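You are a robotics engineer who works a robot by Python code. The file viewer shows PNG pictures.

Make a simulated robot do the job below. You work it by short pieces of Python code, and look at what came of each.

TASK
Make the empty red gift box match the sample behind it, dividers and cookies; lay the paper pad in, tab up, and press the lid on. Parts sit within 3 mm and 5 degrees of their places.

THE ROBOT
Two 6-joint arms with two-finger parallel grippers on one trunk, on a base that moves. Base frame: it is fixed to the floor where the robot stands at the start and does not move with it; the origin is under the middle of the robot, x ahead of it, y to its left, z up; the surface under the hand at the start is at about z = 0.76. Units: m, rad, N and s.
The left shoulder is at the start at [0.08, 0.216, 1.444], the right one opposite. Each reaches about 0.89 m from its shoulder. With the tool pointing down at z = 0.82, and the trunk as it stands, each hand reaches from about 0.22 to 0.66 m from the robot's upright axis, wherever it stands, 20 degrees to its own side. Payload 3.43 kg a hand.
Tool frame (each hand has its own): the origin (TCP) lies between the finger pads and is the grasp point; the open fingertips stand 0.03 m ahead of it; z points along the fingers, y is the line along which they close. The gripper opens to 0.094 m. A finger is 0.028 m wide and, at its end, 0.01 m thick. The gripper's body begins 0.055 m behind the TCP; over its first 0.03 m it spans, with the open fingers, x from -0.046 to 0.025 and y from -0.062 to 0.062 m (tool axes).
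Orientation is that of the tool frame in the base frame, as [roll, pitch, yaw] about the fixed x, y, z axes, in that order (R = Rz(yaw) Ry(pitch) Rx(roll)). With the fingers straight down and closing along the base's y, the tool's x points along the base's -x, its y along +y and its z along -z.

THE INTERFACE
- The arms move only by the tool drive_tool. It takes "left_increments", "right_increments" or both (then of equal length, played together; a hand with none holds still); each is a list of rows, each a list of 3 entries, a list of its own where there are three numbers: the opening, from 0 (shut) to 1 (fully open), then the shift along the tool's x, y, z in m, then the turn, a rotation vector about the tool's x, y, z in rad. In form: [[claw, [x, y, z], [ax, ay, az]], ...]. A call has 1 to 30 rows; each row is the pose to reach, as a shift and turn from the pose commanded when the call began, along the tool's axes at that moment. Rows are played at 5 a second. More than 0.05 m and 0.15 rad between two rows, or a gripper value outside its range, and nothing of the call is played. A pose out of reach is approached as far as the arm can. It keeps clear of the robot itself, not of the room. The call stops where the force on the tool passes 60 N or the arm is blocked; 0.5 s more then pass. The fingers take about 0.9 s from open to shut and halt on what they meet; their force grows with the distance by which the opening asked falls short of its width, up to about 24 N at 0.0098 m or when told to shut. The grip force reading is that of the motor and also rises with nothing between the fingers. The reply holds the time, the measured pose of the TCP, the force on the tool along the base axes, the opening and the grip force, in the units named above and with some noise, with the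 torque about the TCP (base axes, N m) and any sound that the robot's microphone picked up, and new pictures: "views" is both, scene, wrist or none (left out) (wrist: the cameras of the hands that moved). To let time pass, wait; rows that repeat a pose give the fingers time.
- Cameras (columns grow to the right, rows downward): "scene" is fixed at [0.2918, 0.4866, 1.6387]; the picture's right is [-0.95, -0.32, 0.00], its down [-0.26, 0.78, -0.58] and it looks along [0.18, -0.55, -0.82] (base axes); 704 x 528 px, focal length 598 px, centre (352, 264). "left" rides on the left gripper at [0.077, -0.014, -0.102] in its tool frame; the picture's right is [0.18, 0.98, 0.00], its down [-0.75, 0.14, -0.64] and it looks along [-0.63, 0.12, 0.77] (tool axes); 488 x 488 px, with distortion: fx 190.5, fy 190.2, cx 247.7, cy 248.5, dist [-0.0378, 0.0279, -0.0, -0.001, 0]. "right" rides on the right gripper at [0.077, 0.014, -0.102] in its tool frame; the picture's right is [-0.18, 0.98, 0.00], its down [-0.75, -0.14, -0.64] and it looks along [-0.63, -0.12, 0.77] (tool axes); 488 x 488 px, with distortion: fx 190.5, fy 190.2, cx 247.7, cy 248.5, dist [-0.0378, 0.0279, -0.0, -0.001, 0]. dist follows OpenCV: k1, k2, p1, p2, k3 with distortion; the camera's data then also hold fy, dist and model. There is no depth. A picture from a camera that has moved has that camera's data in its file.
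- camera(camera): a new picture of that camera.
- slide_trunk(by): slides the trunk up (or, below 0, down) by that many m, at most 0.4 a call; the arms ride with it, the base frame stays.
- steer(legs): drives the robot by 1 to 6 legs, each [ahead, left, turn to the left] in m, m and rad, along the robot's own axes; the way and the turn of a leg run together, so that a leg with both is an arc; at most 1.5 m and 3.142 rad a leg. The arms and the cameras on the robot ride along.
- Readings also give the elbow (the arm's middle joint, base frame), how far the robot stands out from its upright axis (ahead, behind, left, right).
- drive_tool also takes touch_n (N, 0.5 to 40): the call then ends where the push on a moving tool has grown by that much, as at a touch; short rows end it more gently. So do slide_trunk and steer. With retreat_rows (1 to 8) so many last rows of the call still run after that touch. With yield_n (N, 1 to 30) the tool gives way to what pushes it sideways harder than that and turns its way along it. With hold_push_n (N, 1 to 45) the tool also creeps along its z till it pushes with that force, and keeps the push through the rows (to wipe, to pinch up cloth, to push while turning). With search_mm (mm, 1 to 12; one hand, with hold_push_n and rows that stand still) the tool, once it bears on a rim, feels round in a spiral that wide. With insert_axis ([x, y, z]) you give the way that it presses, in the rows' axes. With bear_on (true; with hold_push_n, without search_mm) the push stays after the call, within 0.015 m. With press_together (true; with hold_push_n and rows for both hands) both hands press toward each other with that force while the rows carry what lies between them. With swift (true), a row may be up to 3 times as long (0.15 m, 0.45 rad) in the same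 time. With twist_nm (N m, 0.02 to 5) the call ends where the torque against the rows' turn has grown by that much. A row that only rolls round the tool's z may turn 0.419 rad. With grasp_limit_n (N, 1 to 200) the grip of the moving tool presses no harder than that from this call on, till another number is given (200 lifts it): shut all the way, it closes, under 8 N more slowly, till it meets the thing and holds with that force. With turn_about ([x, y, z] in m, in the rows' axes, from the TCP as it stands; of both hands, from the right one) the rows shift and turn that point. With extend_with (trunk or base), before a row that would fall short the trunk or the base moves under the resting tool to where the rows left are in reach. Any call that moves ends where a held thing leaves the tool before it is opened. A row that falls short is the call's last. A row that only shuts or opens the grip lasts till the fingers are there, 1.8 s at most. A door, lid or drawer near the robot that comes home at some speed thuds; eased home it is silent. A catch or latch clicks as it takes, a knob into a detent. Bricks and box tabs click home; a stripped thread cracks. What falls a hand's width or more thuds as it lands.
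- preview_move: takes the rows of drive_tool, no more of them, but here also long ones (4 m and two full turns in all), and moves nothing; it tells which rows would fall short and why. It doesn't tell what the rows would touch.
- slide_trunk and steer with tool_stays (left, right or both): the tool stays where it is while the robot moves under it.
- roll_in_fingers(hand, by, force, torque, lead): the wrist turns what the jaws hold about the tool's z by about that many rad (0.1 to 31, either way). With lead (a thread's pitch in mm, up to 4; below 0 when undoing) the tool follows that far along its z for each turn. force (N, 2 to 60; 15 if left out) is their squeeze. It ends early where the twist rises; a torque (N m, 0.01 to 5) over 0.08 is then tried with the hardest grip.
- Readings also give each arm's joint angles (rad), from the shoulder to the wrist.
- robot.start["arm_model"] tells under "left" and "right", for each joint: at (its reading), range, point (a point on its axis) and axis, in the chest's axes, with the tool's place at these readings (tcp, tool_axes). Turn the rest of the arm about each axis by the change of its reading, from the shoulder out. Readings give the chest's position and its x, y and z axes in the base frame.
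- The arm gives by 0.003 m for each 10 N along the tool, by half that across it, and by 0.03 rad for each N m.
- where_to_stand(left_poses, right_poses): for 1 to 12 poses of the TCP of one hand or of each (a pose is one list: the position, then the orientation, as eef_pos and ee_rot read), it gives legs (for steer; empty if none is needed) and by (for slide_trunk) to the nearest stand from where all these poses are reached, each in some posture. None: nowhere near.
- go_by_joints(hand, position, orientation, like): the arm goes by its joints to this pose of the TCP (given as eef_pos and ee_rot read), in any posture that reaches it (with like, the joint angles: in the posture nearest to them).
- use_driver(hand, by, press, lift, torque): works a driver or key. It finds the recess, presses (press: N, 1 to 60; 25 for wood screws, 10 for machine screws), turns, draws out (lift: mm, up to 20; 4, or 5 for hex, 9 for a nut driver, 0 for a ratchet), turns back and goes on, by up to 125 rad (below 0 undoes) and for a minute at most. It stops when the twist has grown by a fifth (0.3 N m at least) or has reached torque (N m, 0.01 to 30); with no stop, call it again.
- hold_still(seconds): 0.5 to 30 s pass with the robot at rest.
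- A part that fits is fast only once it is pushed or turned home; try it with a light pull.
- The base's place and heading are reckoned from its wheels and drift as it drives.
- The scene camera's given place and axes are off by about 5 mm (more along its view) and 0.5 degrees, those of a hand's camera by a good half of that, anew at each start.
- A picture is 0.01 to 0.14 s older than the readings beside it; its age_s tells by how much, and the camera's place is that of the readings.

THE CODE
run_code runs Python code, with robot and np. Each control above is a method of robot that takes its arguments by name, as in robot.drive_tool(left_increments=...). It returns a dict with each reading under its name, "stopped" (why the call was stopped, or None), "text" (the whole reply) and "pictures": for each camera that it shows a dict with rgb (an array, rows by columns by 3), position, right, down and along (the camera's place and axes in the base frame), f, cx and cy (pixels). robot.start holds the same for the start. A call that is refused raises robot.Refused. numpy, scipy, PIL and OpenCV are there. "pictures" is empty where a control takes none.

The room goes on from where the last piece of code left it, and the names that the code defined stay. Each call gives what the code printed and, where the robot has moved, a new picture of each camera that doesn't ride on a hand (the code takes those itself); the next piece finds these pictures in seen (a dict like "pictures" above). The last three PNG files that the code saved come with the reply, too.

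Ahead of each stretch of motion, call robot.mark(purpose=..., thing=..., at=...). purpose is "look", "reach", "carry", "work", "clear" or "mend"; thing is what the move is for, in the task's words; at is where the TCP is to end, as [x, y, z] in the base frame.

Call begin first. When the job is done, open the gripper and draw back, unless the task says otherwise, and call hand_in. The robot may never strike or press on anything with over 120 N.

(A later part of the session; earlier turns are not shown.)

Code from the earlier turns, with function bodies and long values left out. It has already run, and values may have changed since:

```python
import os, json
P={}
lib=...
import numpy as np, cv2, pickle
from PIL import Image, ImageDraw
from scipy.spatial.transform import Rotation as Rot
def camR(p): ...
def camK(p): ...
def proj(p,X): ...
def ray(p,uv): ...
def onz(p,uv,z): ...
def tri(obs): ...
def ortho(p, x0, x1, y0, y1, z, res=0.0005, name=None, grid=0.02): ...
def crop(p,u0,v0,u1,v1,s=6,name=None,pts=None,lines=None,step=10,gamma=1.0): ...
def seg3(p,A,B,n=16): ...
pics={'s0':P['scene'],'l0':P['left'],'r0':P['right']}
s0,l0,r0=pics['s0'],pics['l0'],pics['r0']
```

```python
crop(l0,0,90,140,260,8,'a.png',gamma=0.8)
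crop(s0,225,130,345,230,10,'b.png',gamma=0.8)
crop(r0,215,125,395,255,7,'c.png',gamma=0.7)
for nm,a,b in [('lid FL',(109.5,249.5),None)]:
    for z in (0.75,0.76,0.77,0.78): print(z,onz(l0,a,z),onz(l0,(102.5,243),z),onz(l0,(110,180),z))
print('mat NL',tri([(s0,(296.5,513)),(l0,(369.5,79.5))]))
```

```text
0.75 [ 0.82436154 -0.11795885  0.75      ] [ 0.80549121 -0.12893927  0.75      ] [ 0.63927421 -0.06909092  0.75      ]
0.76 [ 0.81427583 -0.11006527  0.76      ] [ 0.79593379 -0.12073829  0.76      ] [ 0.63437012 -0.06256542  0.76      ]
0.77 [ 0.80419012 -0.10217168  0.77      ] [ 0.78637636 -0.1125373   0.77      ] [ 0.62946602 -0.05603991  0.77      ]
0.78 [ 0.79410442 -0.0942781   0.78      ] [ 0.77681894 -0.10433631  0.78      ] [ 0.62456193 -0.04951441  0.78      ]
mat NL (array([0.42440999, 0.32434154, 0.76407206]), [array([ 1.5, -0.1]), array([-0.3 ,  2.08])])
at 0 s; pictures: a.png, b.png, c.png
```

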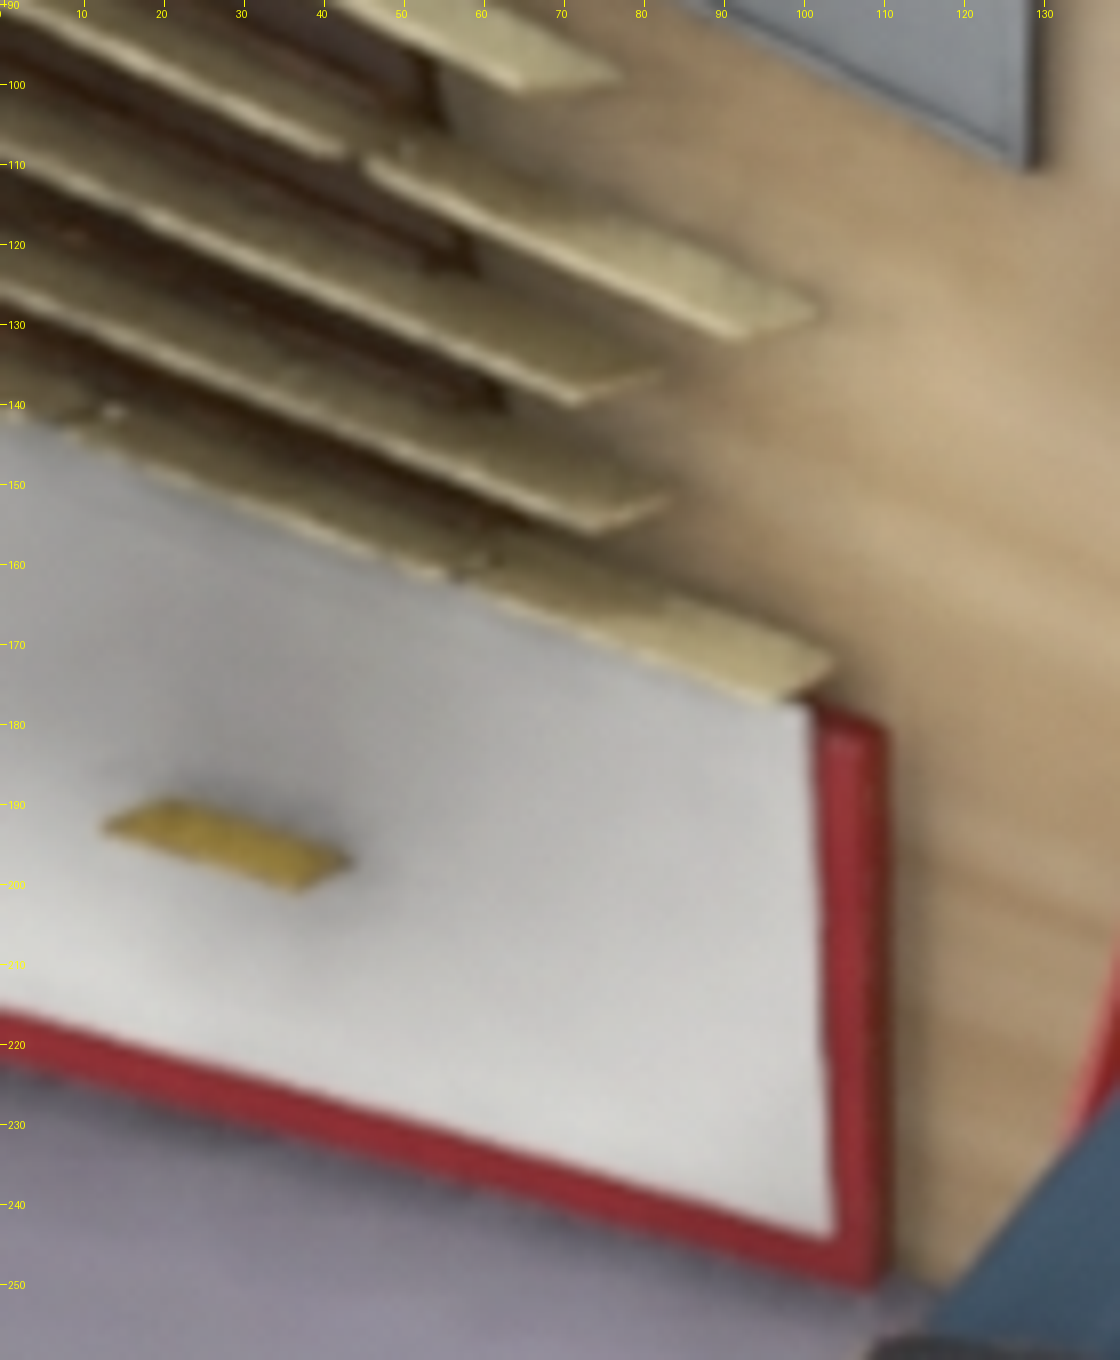

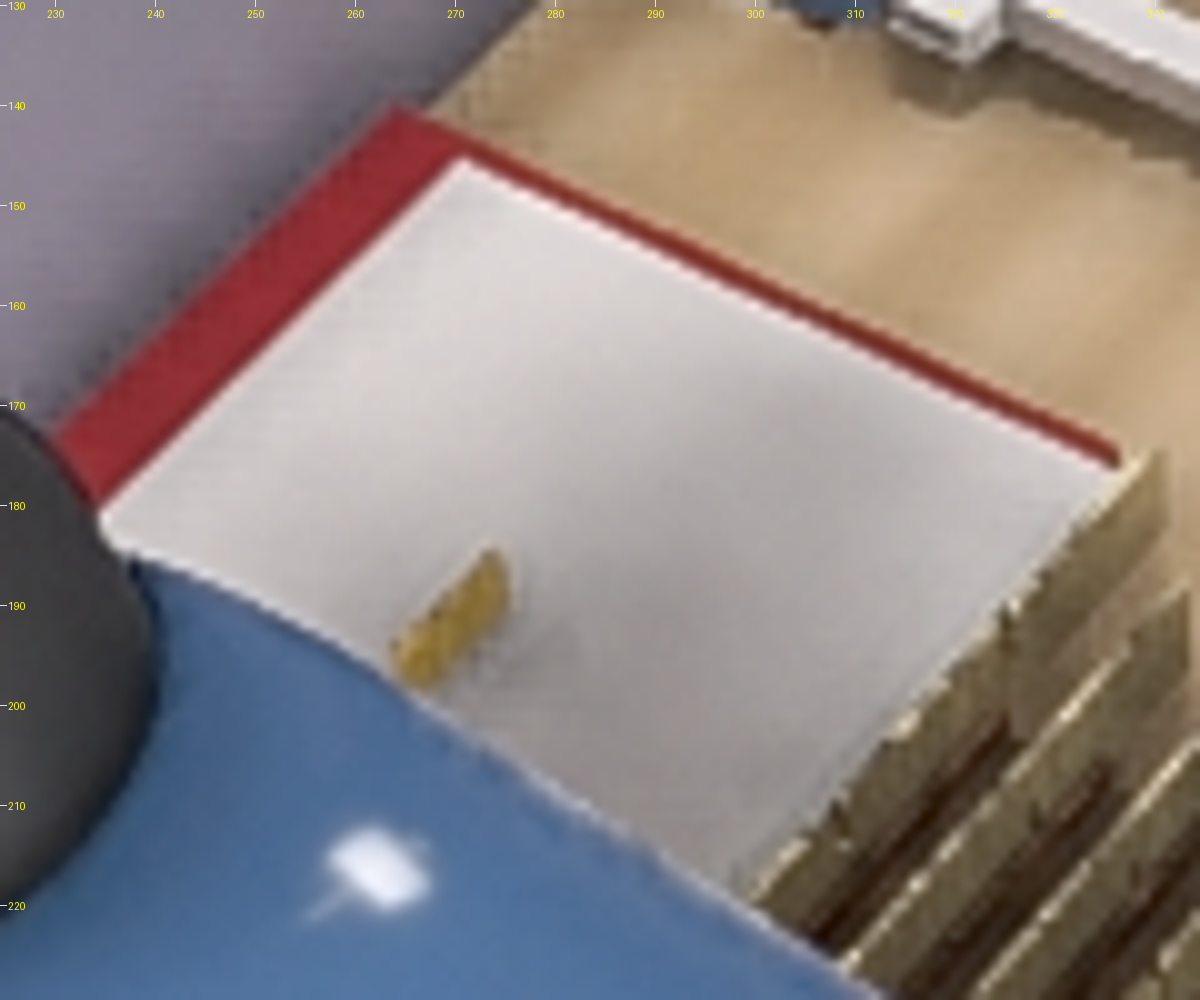

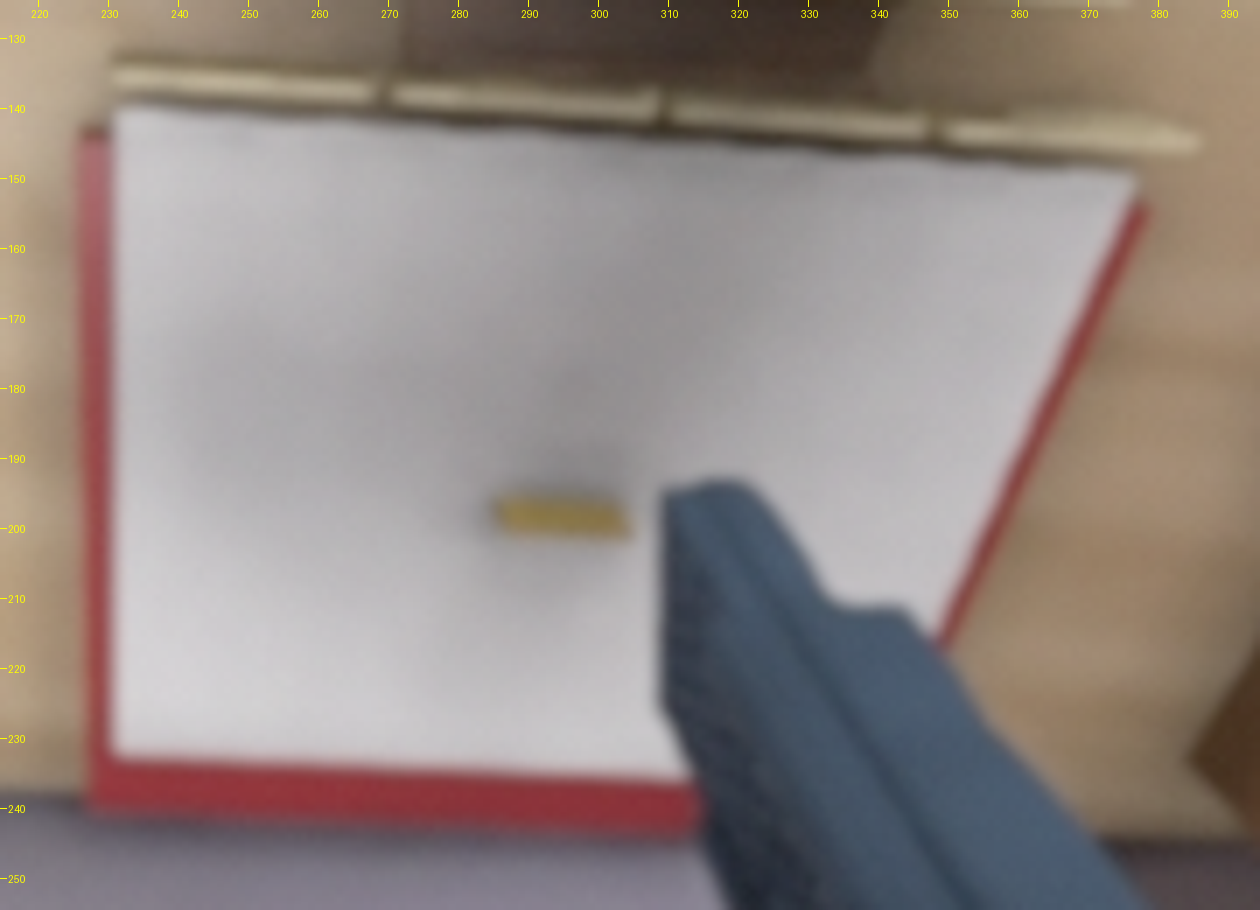

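```python
np.set_printoptions(precision=4,suppress=True,linewidth=160)
th=np.radians(-14.0)
def Tm(th): return np.array([[np.cos(th),np.sin(th),0],[-np.sin(th),np.cos(th),0],[0,0,1]])
T=Tm(th)
for nm,a,b,c in [('long1',(231,135.5),(385.5,145),(93,177)),('s1',(251,115.5),(376,124),(74,155)),('s2',(252.5,91.5),(386,100),(71,139.5)),('long2',(229.5,62),(422.5,72),(92,131)),('s3',(256,29),(415.5,36),(64,100))]:
    X,e=tri([(r0,b),(l0,c)])
    A=onz(r0,a,0.788);B=onz(r0,b,0.788)
    print(nm,T@A,T@B,np.linalg.norm(A-B),np.degrees(np.arctan2(-(B-A)[0],(B-A)[1])),'tri',T@X,e)
for nm,uv in [('sign1',(336,78)),('sign2',(385,97)),('sign3',(415,66)),('edge1',(300,527)),('edge2',(598,62)),('wall',(275,132))]:
    print(nm,T@onz(s0,uv,0.755))
for nm,uv in [('white',(402.5,214)),('pink',(428,523)),('green',(454,237)),('choc',(383.5,236)),('yel',(401.5,254)),('jam',(435,262))]:
    print(nm,T@onz(s0,uv,0.77))
print('white dia',np.linalg.norm(onz(s0,(393.5,214),0.768)-onz(s0,(411,214),0.768)),'choc',np.linalg.norm(onz(s0,(373.5,237),0.77)-onz(s0,(393.8,237),0.77)),'jam',np.linalg.norm(onz(s0,(424,263),0.768)-onz(s0,(445.7,263),0.768)))
for uv in [(151,148),(287,207),(364,90)]: print(T@onz(l0,uv,0.808))
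for uv in [(165,140),(283,193),(347,92)]: print(T@onz(l0,uv,0.760))
am=robot.start['arm_model']
def fk(hand,q,chest=np.zeros(3),Rc=np.eye(3)):
    m=am[hand]; R=np.eye(3); t=np.zeros(3); pts=[]
    for i in range(7):
        ax=np.array(m['axis'][i]); pt=np.array(m['point'][i])
        pts.append(R@pt+t)
        if np.linalg.norm(ax)<0.5: continue
        Ri=Rot.from_rotvec(ax/np.linalg.norm(ax)*(q[i]-m['at'][i])).as_matrix()
        t=t+R@(pt-Ri@pt); R=R@Ri
    return chest+Rc@(R@np.array(m['tcp'])+t), Rc@R@np.array(m['tool_axes']).T, [chest+Rc@p for p in pts]
from scipy.optimize import least_squares
def ik(hand,pos,R,chest,Rc,q0=None):
    m=am[hand]; idx=[0,1,3,4,5,6]; q0=np.array(m['at'] if q0 is None else q0,float)
    lo=np.array([m['range'][i][0] for i in idx]); hi=np.array([m['range'][i][1] for i in idx])
    def f(x):
        q=np.zeros(7); q[idx]=x; p,Rr,_=fk(hand,q,chest,Rc)
        return np.r_[p-pos,0.2*Rot.from_matrix(Rr@R.T).as_rotvec()]
    s=least_squares(f,np.clip(q0[idx],lo+1e-3,hi-1e-3),bounds=(lo,hi)); q=np.zeros(7); q[idx]=s.x
    return q,np.linalg.norm(s.fun)
def Rdown(a):  # tool down, tool x points along base direction angle a
    x=np.array([np.cos(a),np.sin(a),0]); z=np.array([0,0,-1.]); return np.stack([x,np.cross(z,x),z],1)
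for bx,by,cz in [(0.03,-0.06,1.34),(0.03,-0.06,1.28)]:
    print(bx,by,cz)
    for nm,p,a in [('tab',(0.707,-0.025,0.805),90),('rackfar',(0.62,-0.027,0.80),90),('rackfar',(0.62,-0.027,0.80),-90),('nearcookie',(0.36,0.07,0.79),180),('nearcookie hi',(0.36,0.07,0.88),180),('cell',(0.38,0.2,0.88),180),('cell',(0.41,0.284,0.88),90),('cell',(0.41,0.284,0.88),-90),('cell',(0.49,0.365,0.79),180)]:
        q,e=ik('left',np.array(p),Rdown(np.radians(a)),np.array([bx,by,cz]),np.eye(3))
        print(' ',nm,a,q,round(e,4),fk('left',q,np.array([bx,by,cz]))[2][3])
```

```text
long1 [ 0.617  -0.1335  0.788 ] [0.6154 0.0843 0.788 ] 0.21778332300531325 -13.579779183912349 tri [0.6161 0.083  0.7909] [array([0.06, 0.9 ]), array([-0.16, -0.76])]
s1 [ 0.5927 -0.1077  0.788 ] [0.5921 0.0585 0.788 ] 0.16621732530362535 -13.79795848908325 tri [0.5924 0.0582 0.7889] [array([0.01, 0.35]), array([-0.1, -0.3])]
s2 [ 0.5687 -0.1075  0.788 ] [0.5678 0.0581 0.788 ] 0.1656288690454311 -13.708215452882168 tri [0.5689 0.0577 0.7897] [array([-0.03,  1.13]), array([-0.35, -0.92])]
long2 [ 0.5451 -0.1352  0.788 ] [0.5439 0.0846 0.788 ] 0.21985205352329895 -13.670497911007635 tri [0.5446 0.0849 0.7882] [array([-0.16,  0.94]), array([-0.22, -0.65])]
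s3 [ 0.5203 -0.1075  0.788 ] [0.5199 0.0583 0.788 ] 0.1658152246458928 -13.853137549866227 tri [0.5209 0.0576 0.7899] [array([-0.24,  1.14]), array([-0.37, -0.77])]
sign1 [ 0.8132 -0.4101  0.755 ]
sign2 [ 0.6831 -0.4131  0.755 ]
sign3 [ 0.68   -0.5471  0.755 ]
edge1 [0.3221 0.4296 0.755 ]
edge2 [ 0.3201 -0.7932  0.755 ]
wall [ 0.8241 -0.1883  0.755 ]
white [ 0.475 -0.124  0.77 ]
pink [0.1751 0.3341 0.77  ]
green [ 0.3679 -0.1268  0.77  ]
choc [ 0.4785 -0.0595  0.77  ]
yel [ 0.4302 -0.0415  0.77  ]
jam [ 0.371  -0.0581  0.77  ]
white dia 0.03315131208189115 choc 0.0372910670019121 jam 0.0387266668321231
[0.5251 0.1713 0.808 ]
[0.5241 0.3981 0.808 ]
[0.3511 0.3991 0.808 ]
[0.5217 0.1745 0.76  ]
[0.5201 0.3955 0.76  ]
[0.3527 0.3994 0.76  ]
0.03 -0.06 1.34
  tab 90 [-0.2939  0.9743  0.      0.2174  0.0001 -1.138  -1.277 ] 0.0164 [0.4165 0.0628 1.1673]
  rackfar 90 [-0.3439  0.5678  0.      0.9628  0.0001 -1.5308 -1.2269] 0.0 [0.3225 0.0794 1.0546]
  rackfar -90 [-0.3438  0.5677  0.      0.9629  0.0001 -1.5309  1.9145] 0.0 [0.3225 0.0794 1.0545]
  nearcookie 180 [-0.3298 -0.2529  0.      1.986   0.0001 -1.7335  0.3299] 0.0 [0.0578 0.1734 0.98  ]
  nearcookie hi 180 [-0.3298 -0.2133  0.      2.2343  0.0001 -2.0071  0.3299] 0.0034 [0.0713 0.1688 0.9781]
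  cell 180 [ 0.1625 -0.188   0.      2.2111 -0.0001 -2.0071 -0.1625] 0.0039 [0.0787 0.1505 0.9772]
  cell 90 [ 0.4037 -0.043   0.      2.0676 -0.0001 -2.0071 -1.9745] 0.0043 [0.1294 0.164  0.9765]
  cell -90 [ 0.4039 -0.0429  0.      2.0675 -0.0001 -2.0071  1.1668] 0.0043 [0.1294 0.164  0.9765]
  cell 180 [ 0.5031  0.2175  0.      1.471  -0.0001 -1.6887 -0.5031] 0.0 [0.2099 0.2107 0.9943]
0.03 -0.06 1.28
  tab 90 [-0.2939  0.9586  0.      0.4348  0.0001 -1.3937 -1.277 ] 0.0 [0.4139 0.0636 1.1023]
  rackfar 90 [-0.3439  0.5553  0.      1.1724  0.0001 -1.7279 -1.2269] 0.0 [0.3191 0.0806 0.9918]
  rackfar -90 [-0.3437  0.5552  0.      1.1725  0.0001 -1.728   1.9146] 0.0 [0.3191 0.0807 0.9917]
  nearcookie 180 [-0.3298 -0.2283  0.      2.1553  0.0001 -1.9273  0.3299] 0.0 [0.0662 0.1705 0.9188]
  nearcookie hi 180 [-0.3298 -0.2497  0.      2.4052  0.0001 -2.0071  0.3299] 0.035 [0.0588 0.173  0.9198]
  cell 180 [ 0.1624 -0.2231  0.      2.3812 -0.0001 -2.0071 -0.1625] 0.0357 [0.0662 0.1485 0.9185]
  cell 90 [ 0.4036 -0.0711  0.      2.2338 -0.0002 -2.0071 -1.9745] 0.0369 [0.12  0.16  0.916]
  cell -90 [ 0.4039 -0.0711  0.      2.2337 -0.0001 -2.0071  1.1668] 0.0369 [0.12  0.16  0.916]
  cell 180 [ 0.5031  0.2333  0.      1.6381 -0.0002 -1.8717 -0.5031] 0.0 [0.2147 0.2134 0.9361]
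at 0 s; pictures: none, as the robot has not moved
```

```python
lib2=r'''
S={}
def upd(r):
    for k,v in r.items():
        if k not in('pictures','text'): S[k]=v
    return r
def pose(r,h='left'):
    return np.array(r[h+'_eef_pos']),Rot.from_euler('xyz',r[h+'_ee_rot']).as_matrix()
def snap(c,name):
    r=robot.camera(camera=c); p=dict(r['pictures'][c]); p['cam']=c
    if c!='scene' and (c+'_eef_pos') in r:
        p['tcp'],p['Rt']=pose(r,c); p['open']=r[c+'_opening']
    elif c!='scene':
        p['tcp'],p['Rt']=pose(S,c); p['open']=S[c+'_opening']
    upd(r); pics[name]=p
    pickle.dump(p,open('pic_'+name+'.pkl','wb'))
    return p
def show(p,name,s=2):
    im=Image.fromarray(p['rgb']); im.resize((im.width*s,im.height*s),Image.BICUBIC).save(name)
'''
open('lib2.py','w').write(lib2); exec(lib2)
upd(robot.start)
print(robot.camera(camera='left').keys())
robot.mark(purpose='reach',thing='dividers in the rack',at=[0.585,-0.012,1.006])
r=upd(robot.steer(legs=[[0.021,-0.054,-0.242]]))
print(r['text'])
s1=snap('scene','s1'); l1=snap('left','l1'); r1=snap('right','r1')
show(s1,'a.png'); show(l1,'b.png'); show(r1,'c.png')
```

```text
dict_keys(['stopped', 'text', 'taken', 'pictures'])
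time: 1.9
left_eef_pos: [0.581, -0.0186, 1.0056]
left_ee_rot: [3.139, 0.0, 2.893]
left_wrist_force: [0.6, 0.2, 0.9]
left_ft_torque: [0.03, -0.02, 0.02]
left_opening: 0.0938
left_gripper_force: 0.1
left_joint angles: [-0.082, 0.342, 0.0, 1.651, 0.0, -1.993, 0.082]
left_elbow: [0.2922, 0.0839, 1.1157]
right_eef_pos: [0.533, -0.4591, 0.9832]
right_ee_rot: [3.14, 0.0, 2.891]
right_wrist_force: [0.4, -0.1, -0.5]
right_ft_torque: [0.01, 0.0, 0.0]
right_opening: 0.094
right_gripper_force: 0.0
right_joint angles: [0.089, 0.501, 0.0, 1.33, 0.0, -1.833, -0.089]
right_elbow: [0.2316, -0.3526, 1.1438]
trunk travel left (down, up): [-0.775, 0.065]
robot x, y, heading: [0.0148, -0.0623, -0.25]
stands out: [0.647, 0.374, 0.378, 0.362]
chest position: [0.0136, -0.0564, 1.4441]
chest axes: [[0.9688, -0.2477, -0.0002], [0.2477, 0.9688, 0.001], [-0.0001, -0.001, 1.0]]
at 2 s; pictures: scene, a.png, b.png, c.png
```

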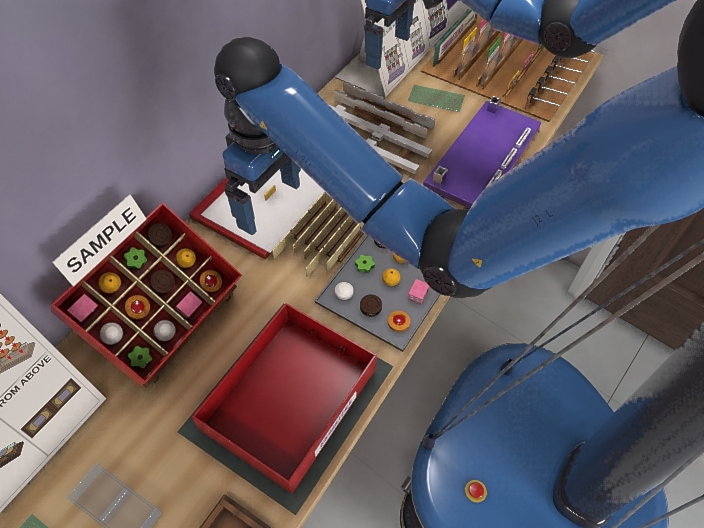

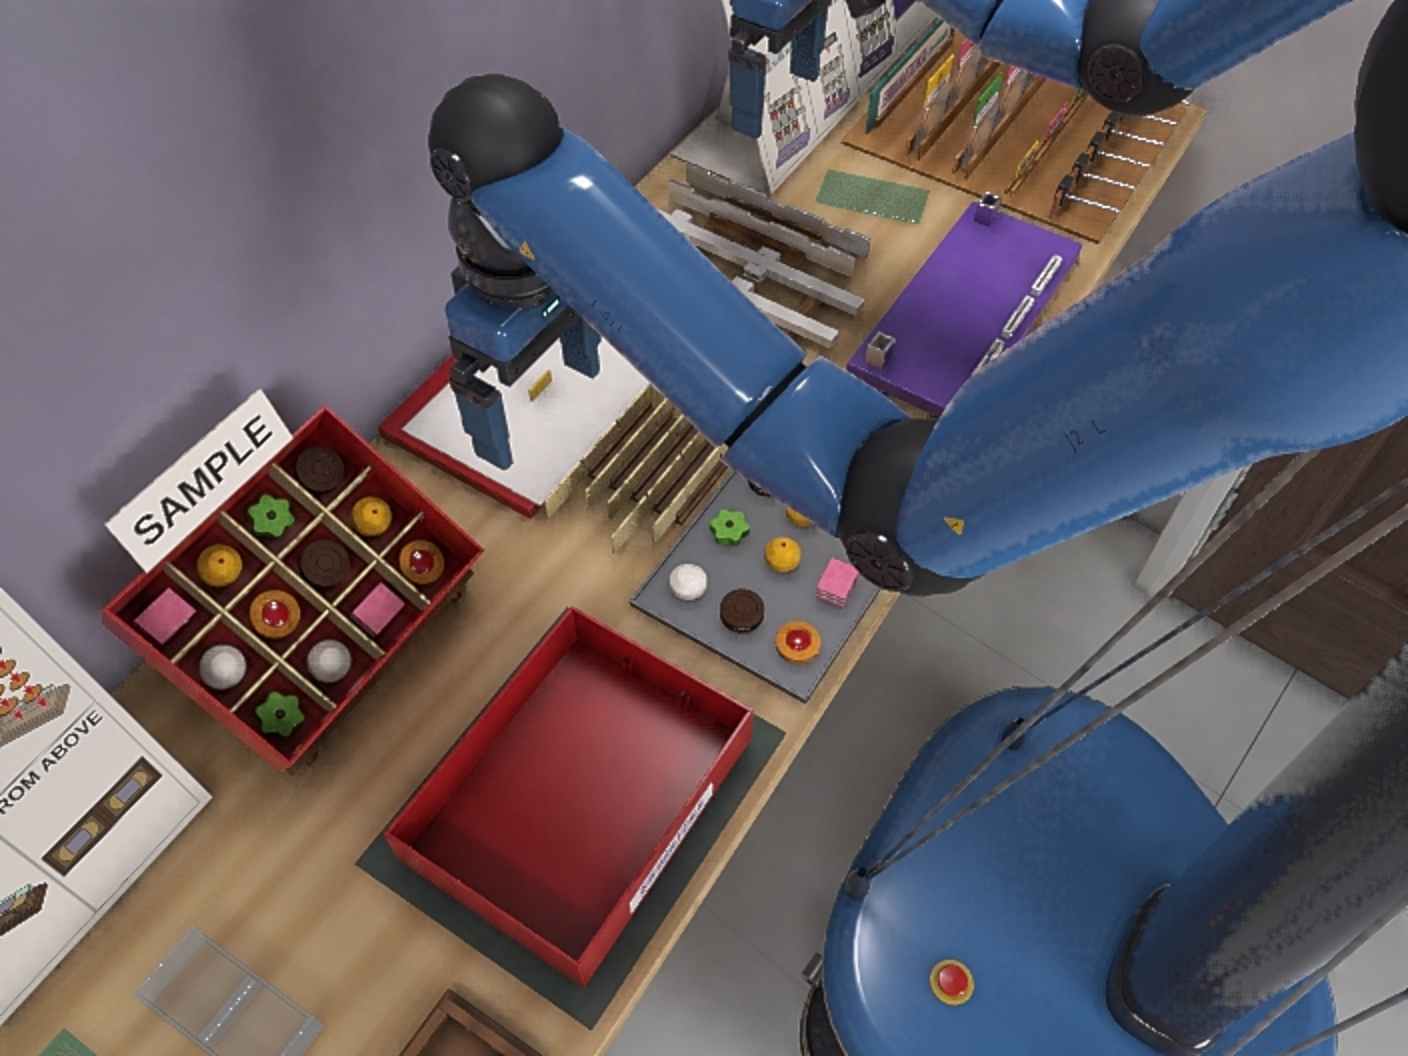

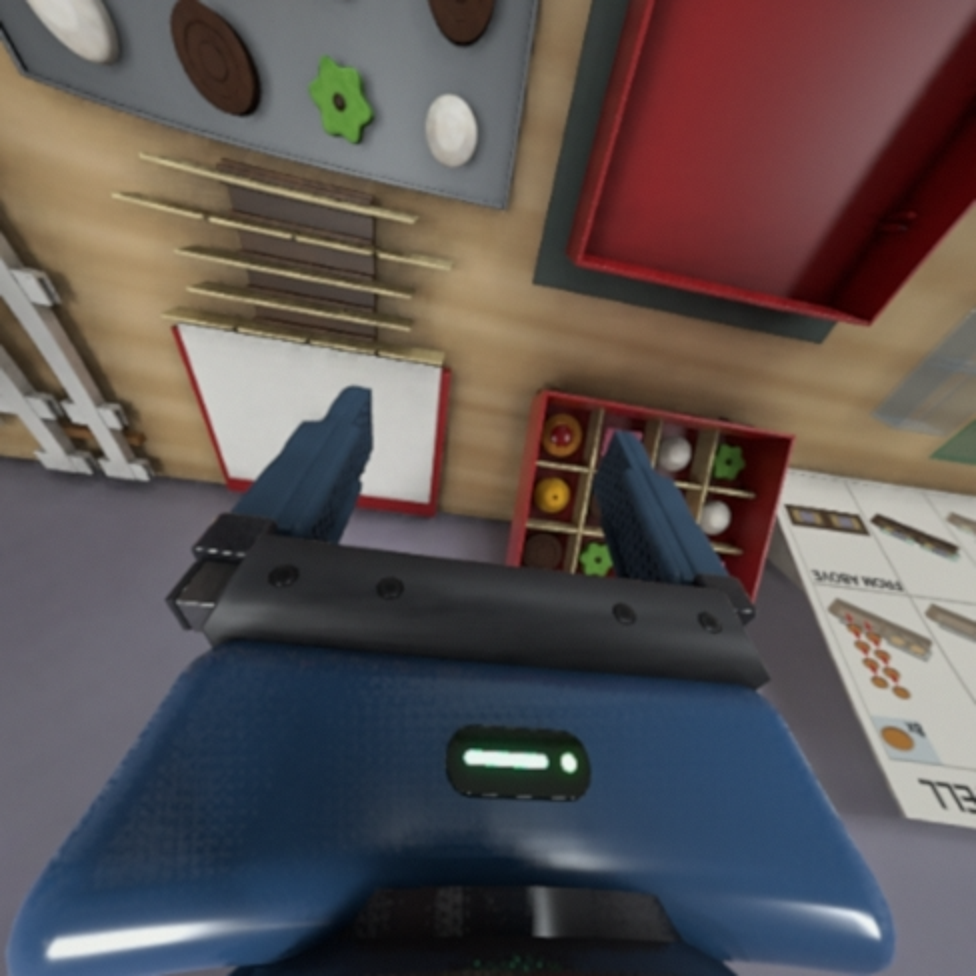

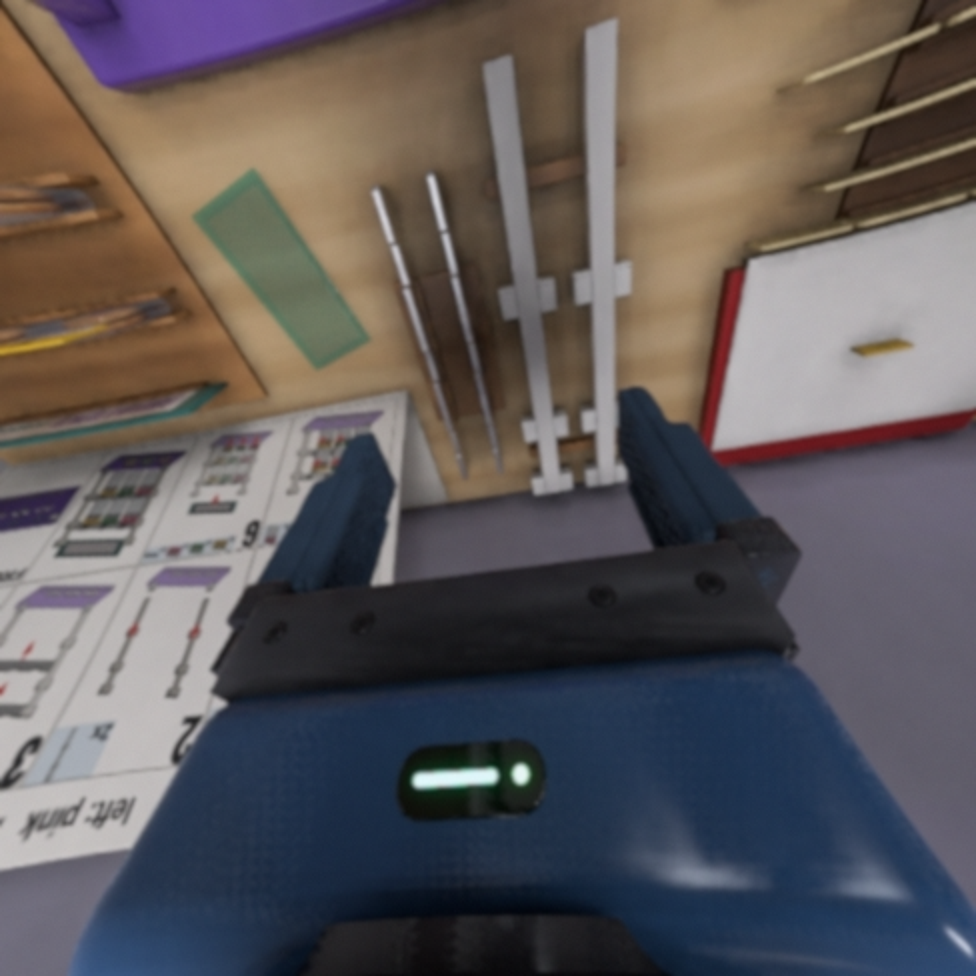

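```python
print({k:v for k,v in l1.items() if k!='rgb'})
crop(s1,45,195,250,395,6,'a.png',gamma=0.8)
crop(s1,180,160,370,285,7,'b.png',gamma=0.8)
crop(l1,40,0,300,270,5,'c.png',gamma=0.8)
```

```text
{'position': array([ 0.5046, -0.0128,  1.1089]), 'right': array([0.064 , 0.998 , 0.0023]), 'down': array([ 0.7645, -0.0504,  0.6427]), 'along': array([ 0.6415, -0.0395, -0.7661]), 'f': 190.5, 'cx': 247.7, 'cy': 248.5, 'fy': 190.2, 'dist': array([-0.0378,  0.0279, -0.    , -0.001 ,  0.    ]), 'model': 'radial', 'age_s': 0.044, 'cam': 'left', 'tcp': array([ 0.581 , -0.0186,  1.0056]), 'Rt': array([[-0.9693,  0.246 ,  0.0006],
       [ 0.246 ,  0.9693,  0.0025],
       [ 0.    ,  0.0026, -1.    ]]), 'open': 0.0938}
at 2 s; pictures: a.png, b.png, c.png
```

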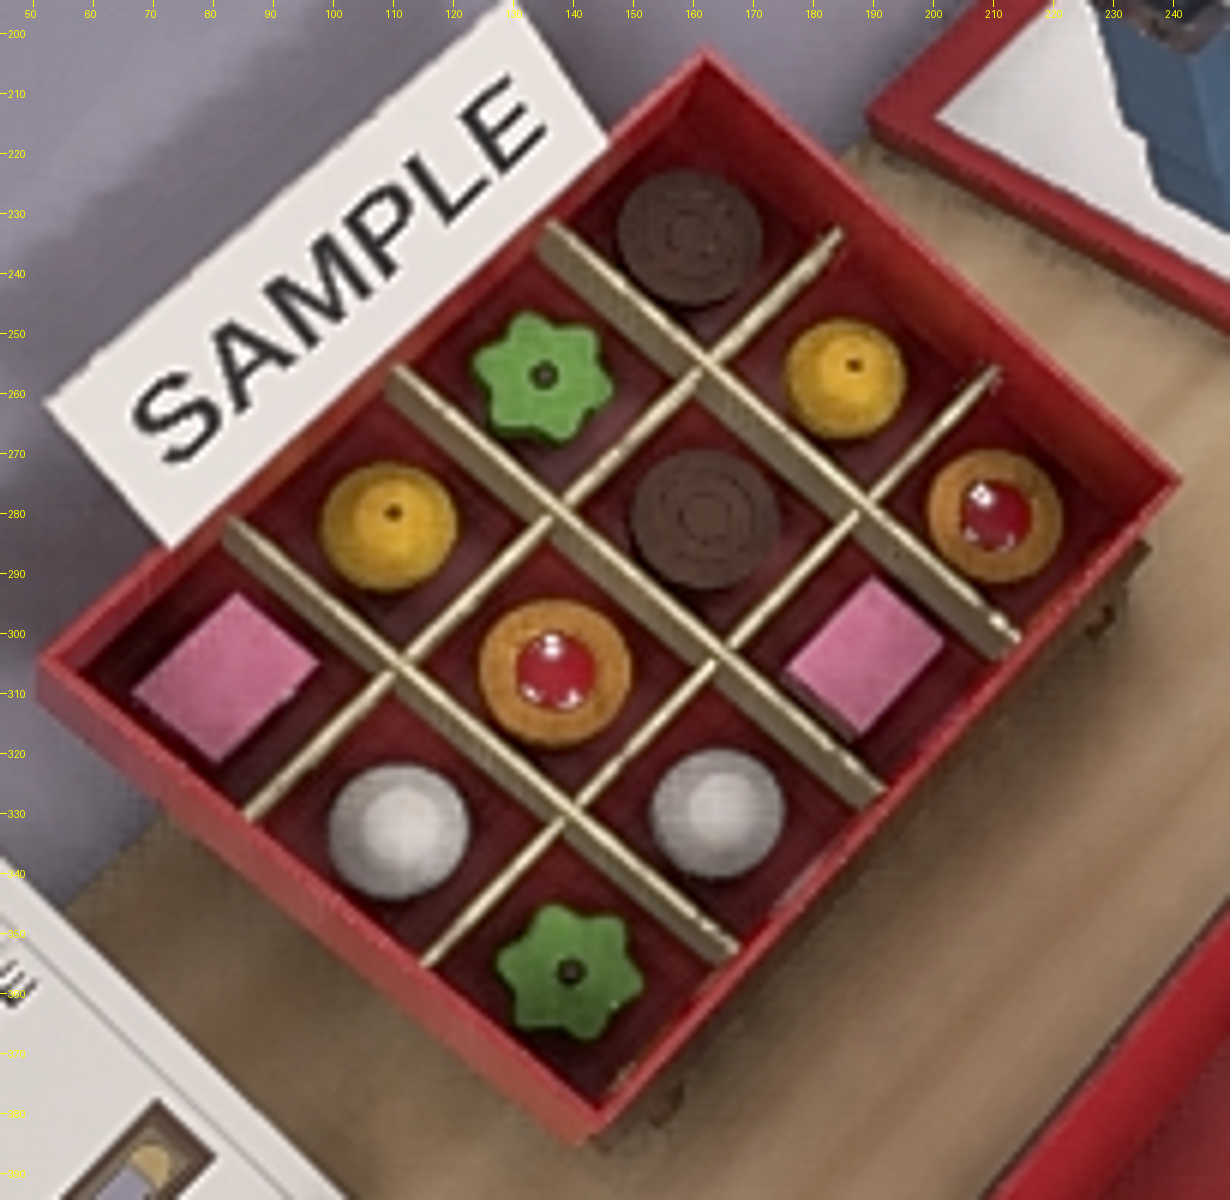

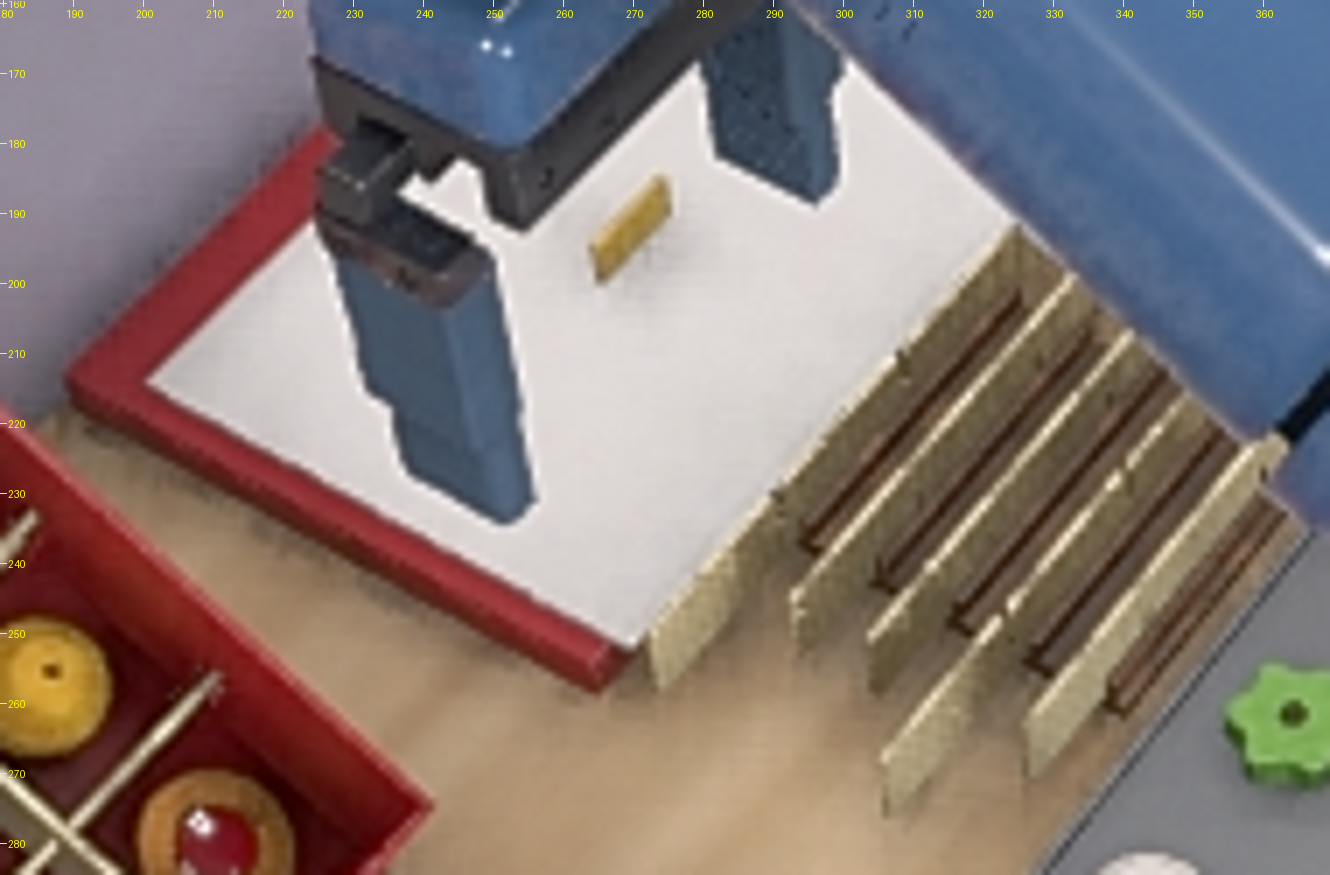

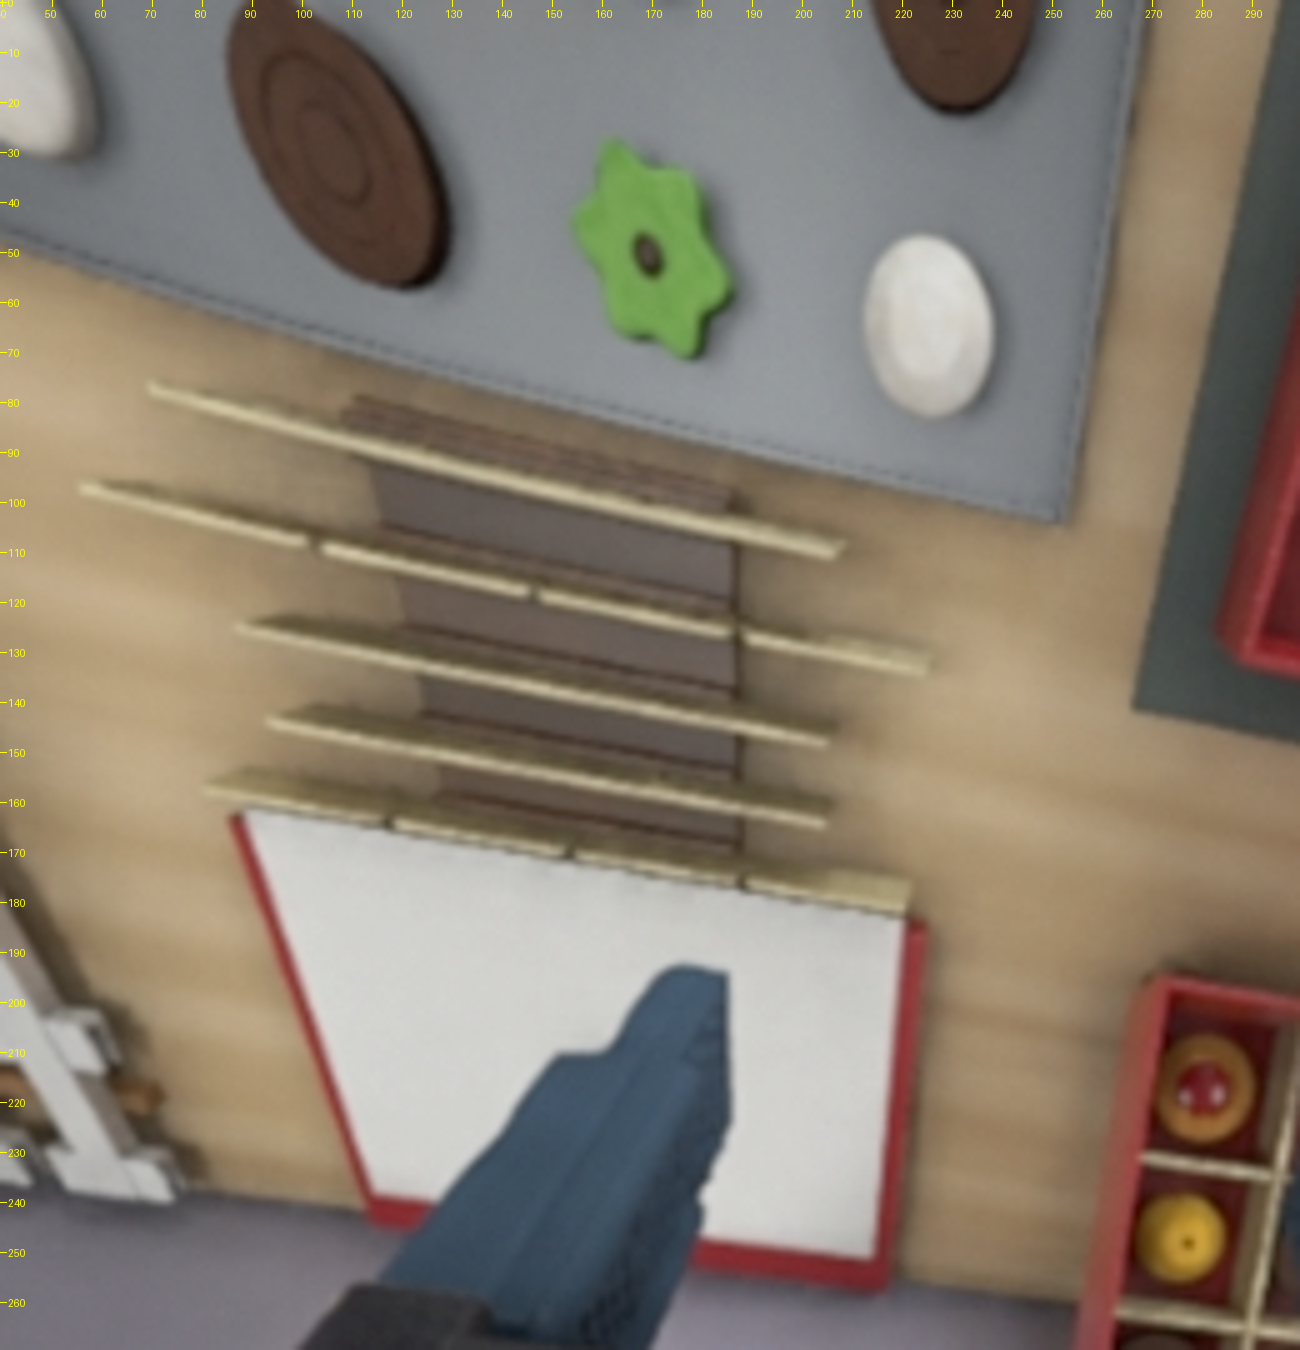

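```python
robot.mark(purpose='reach',thing='long divider',at=[0.581,-0.019,0.926])
r=upd(robot.slide_trunk(by=-0.08))
print(r['text'])
l2=snap('left','l2'); l2b=snap('left','l2b')
print({k:v for k,v in l2.items() if k in('position','right','down','along')})
print({k:v for k,v in l2b.items() if k in('position','right','down','along')})
show(l2,'b.png',3)
```

```text
time: 3.4
left_eef_pos: [0.583, -0.0168, 0.9248]
left_ee_rot: [3.141, 0.0, 2.893]
left_wrist_force: [-0.2, -0.1, 0.6]
left_ft_torque: [0.01, 0.0, -0.01]
left_opening: 0.0938
left_gripper_force: 0.1
left_joint angles: [-0.082, 0.344, 0.0, 1.651, 0.0, -1.995, 0.082]
left_elbow: [0.2986, 0.0844, 1.0331]
right_eef_pos: [0.532, -0.4589, 0.9071]
right_ee_rot: [3.141, 0.0, 2.893]
right_wrist_force: [0.0, 0.3, -0.5]
right_ft_torque: [-0.03, 0.04, 0.0]
right_opening: 0.094
right_gripper_force: 0.1
right_joint angles: [0.089, 0.503, 0.0, 1.333, 0.0, -1.836, -0.089]
right_elbow: [0.2336, -0.3553, 1.0639]
trunk travel left (down, up): [-0.695, 0.145]
robot x, y, heading: [0.0148, -0.0619, -0.25]
stands out: [0.647, 0.374, 0.378, 0.362]
chest position: [0.0148, -0.0543, 1.3633]
chest axes: [[0.969, -0.2472, -0.0003], [0.2472, 0.969, -0.0001], [0.0003, 0.0, 1.0]]
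{'position': array([ 0.5041, -0.0107,  1.0281]), 'right': array([ 0.0654,  0.9978, -0.0002]), 'down': array([ 0.7639, -0.0499,  0.6434]), 'along': array([ 0.6419, -0.0422, -0.7656])}
{'position': array([ 0.5041, -0.0107,  1.0281]), 'right': array([ 0.0654,  0.9978, -0.0002]), 'down': array([ 0.7639, -0.0499,  0.6434]), 'along': array([ 0.6419, -0.0422, -0.7656])}
at 3 s; pictures: scene, b.png
```

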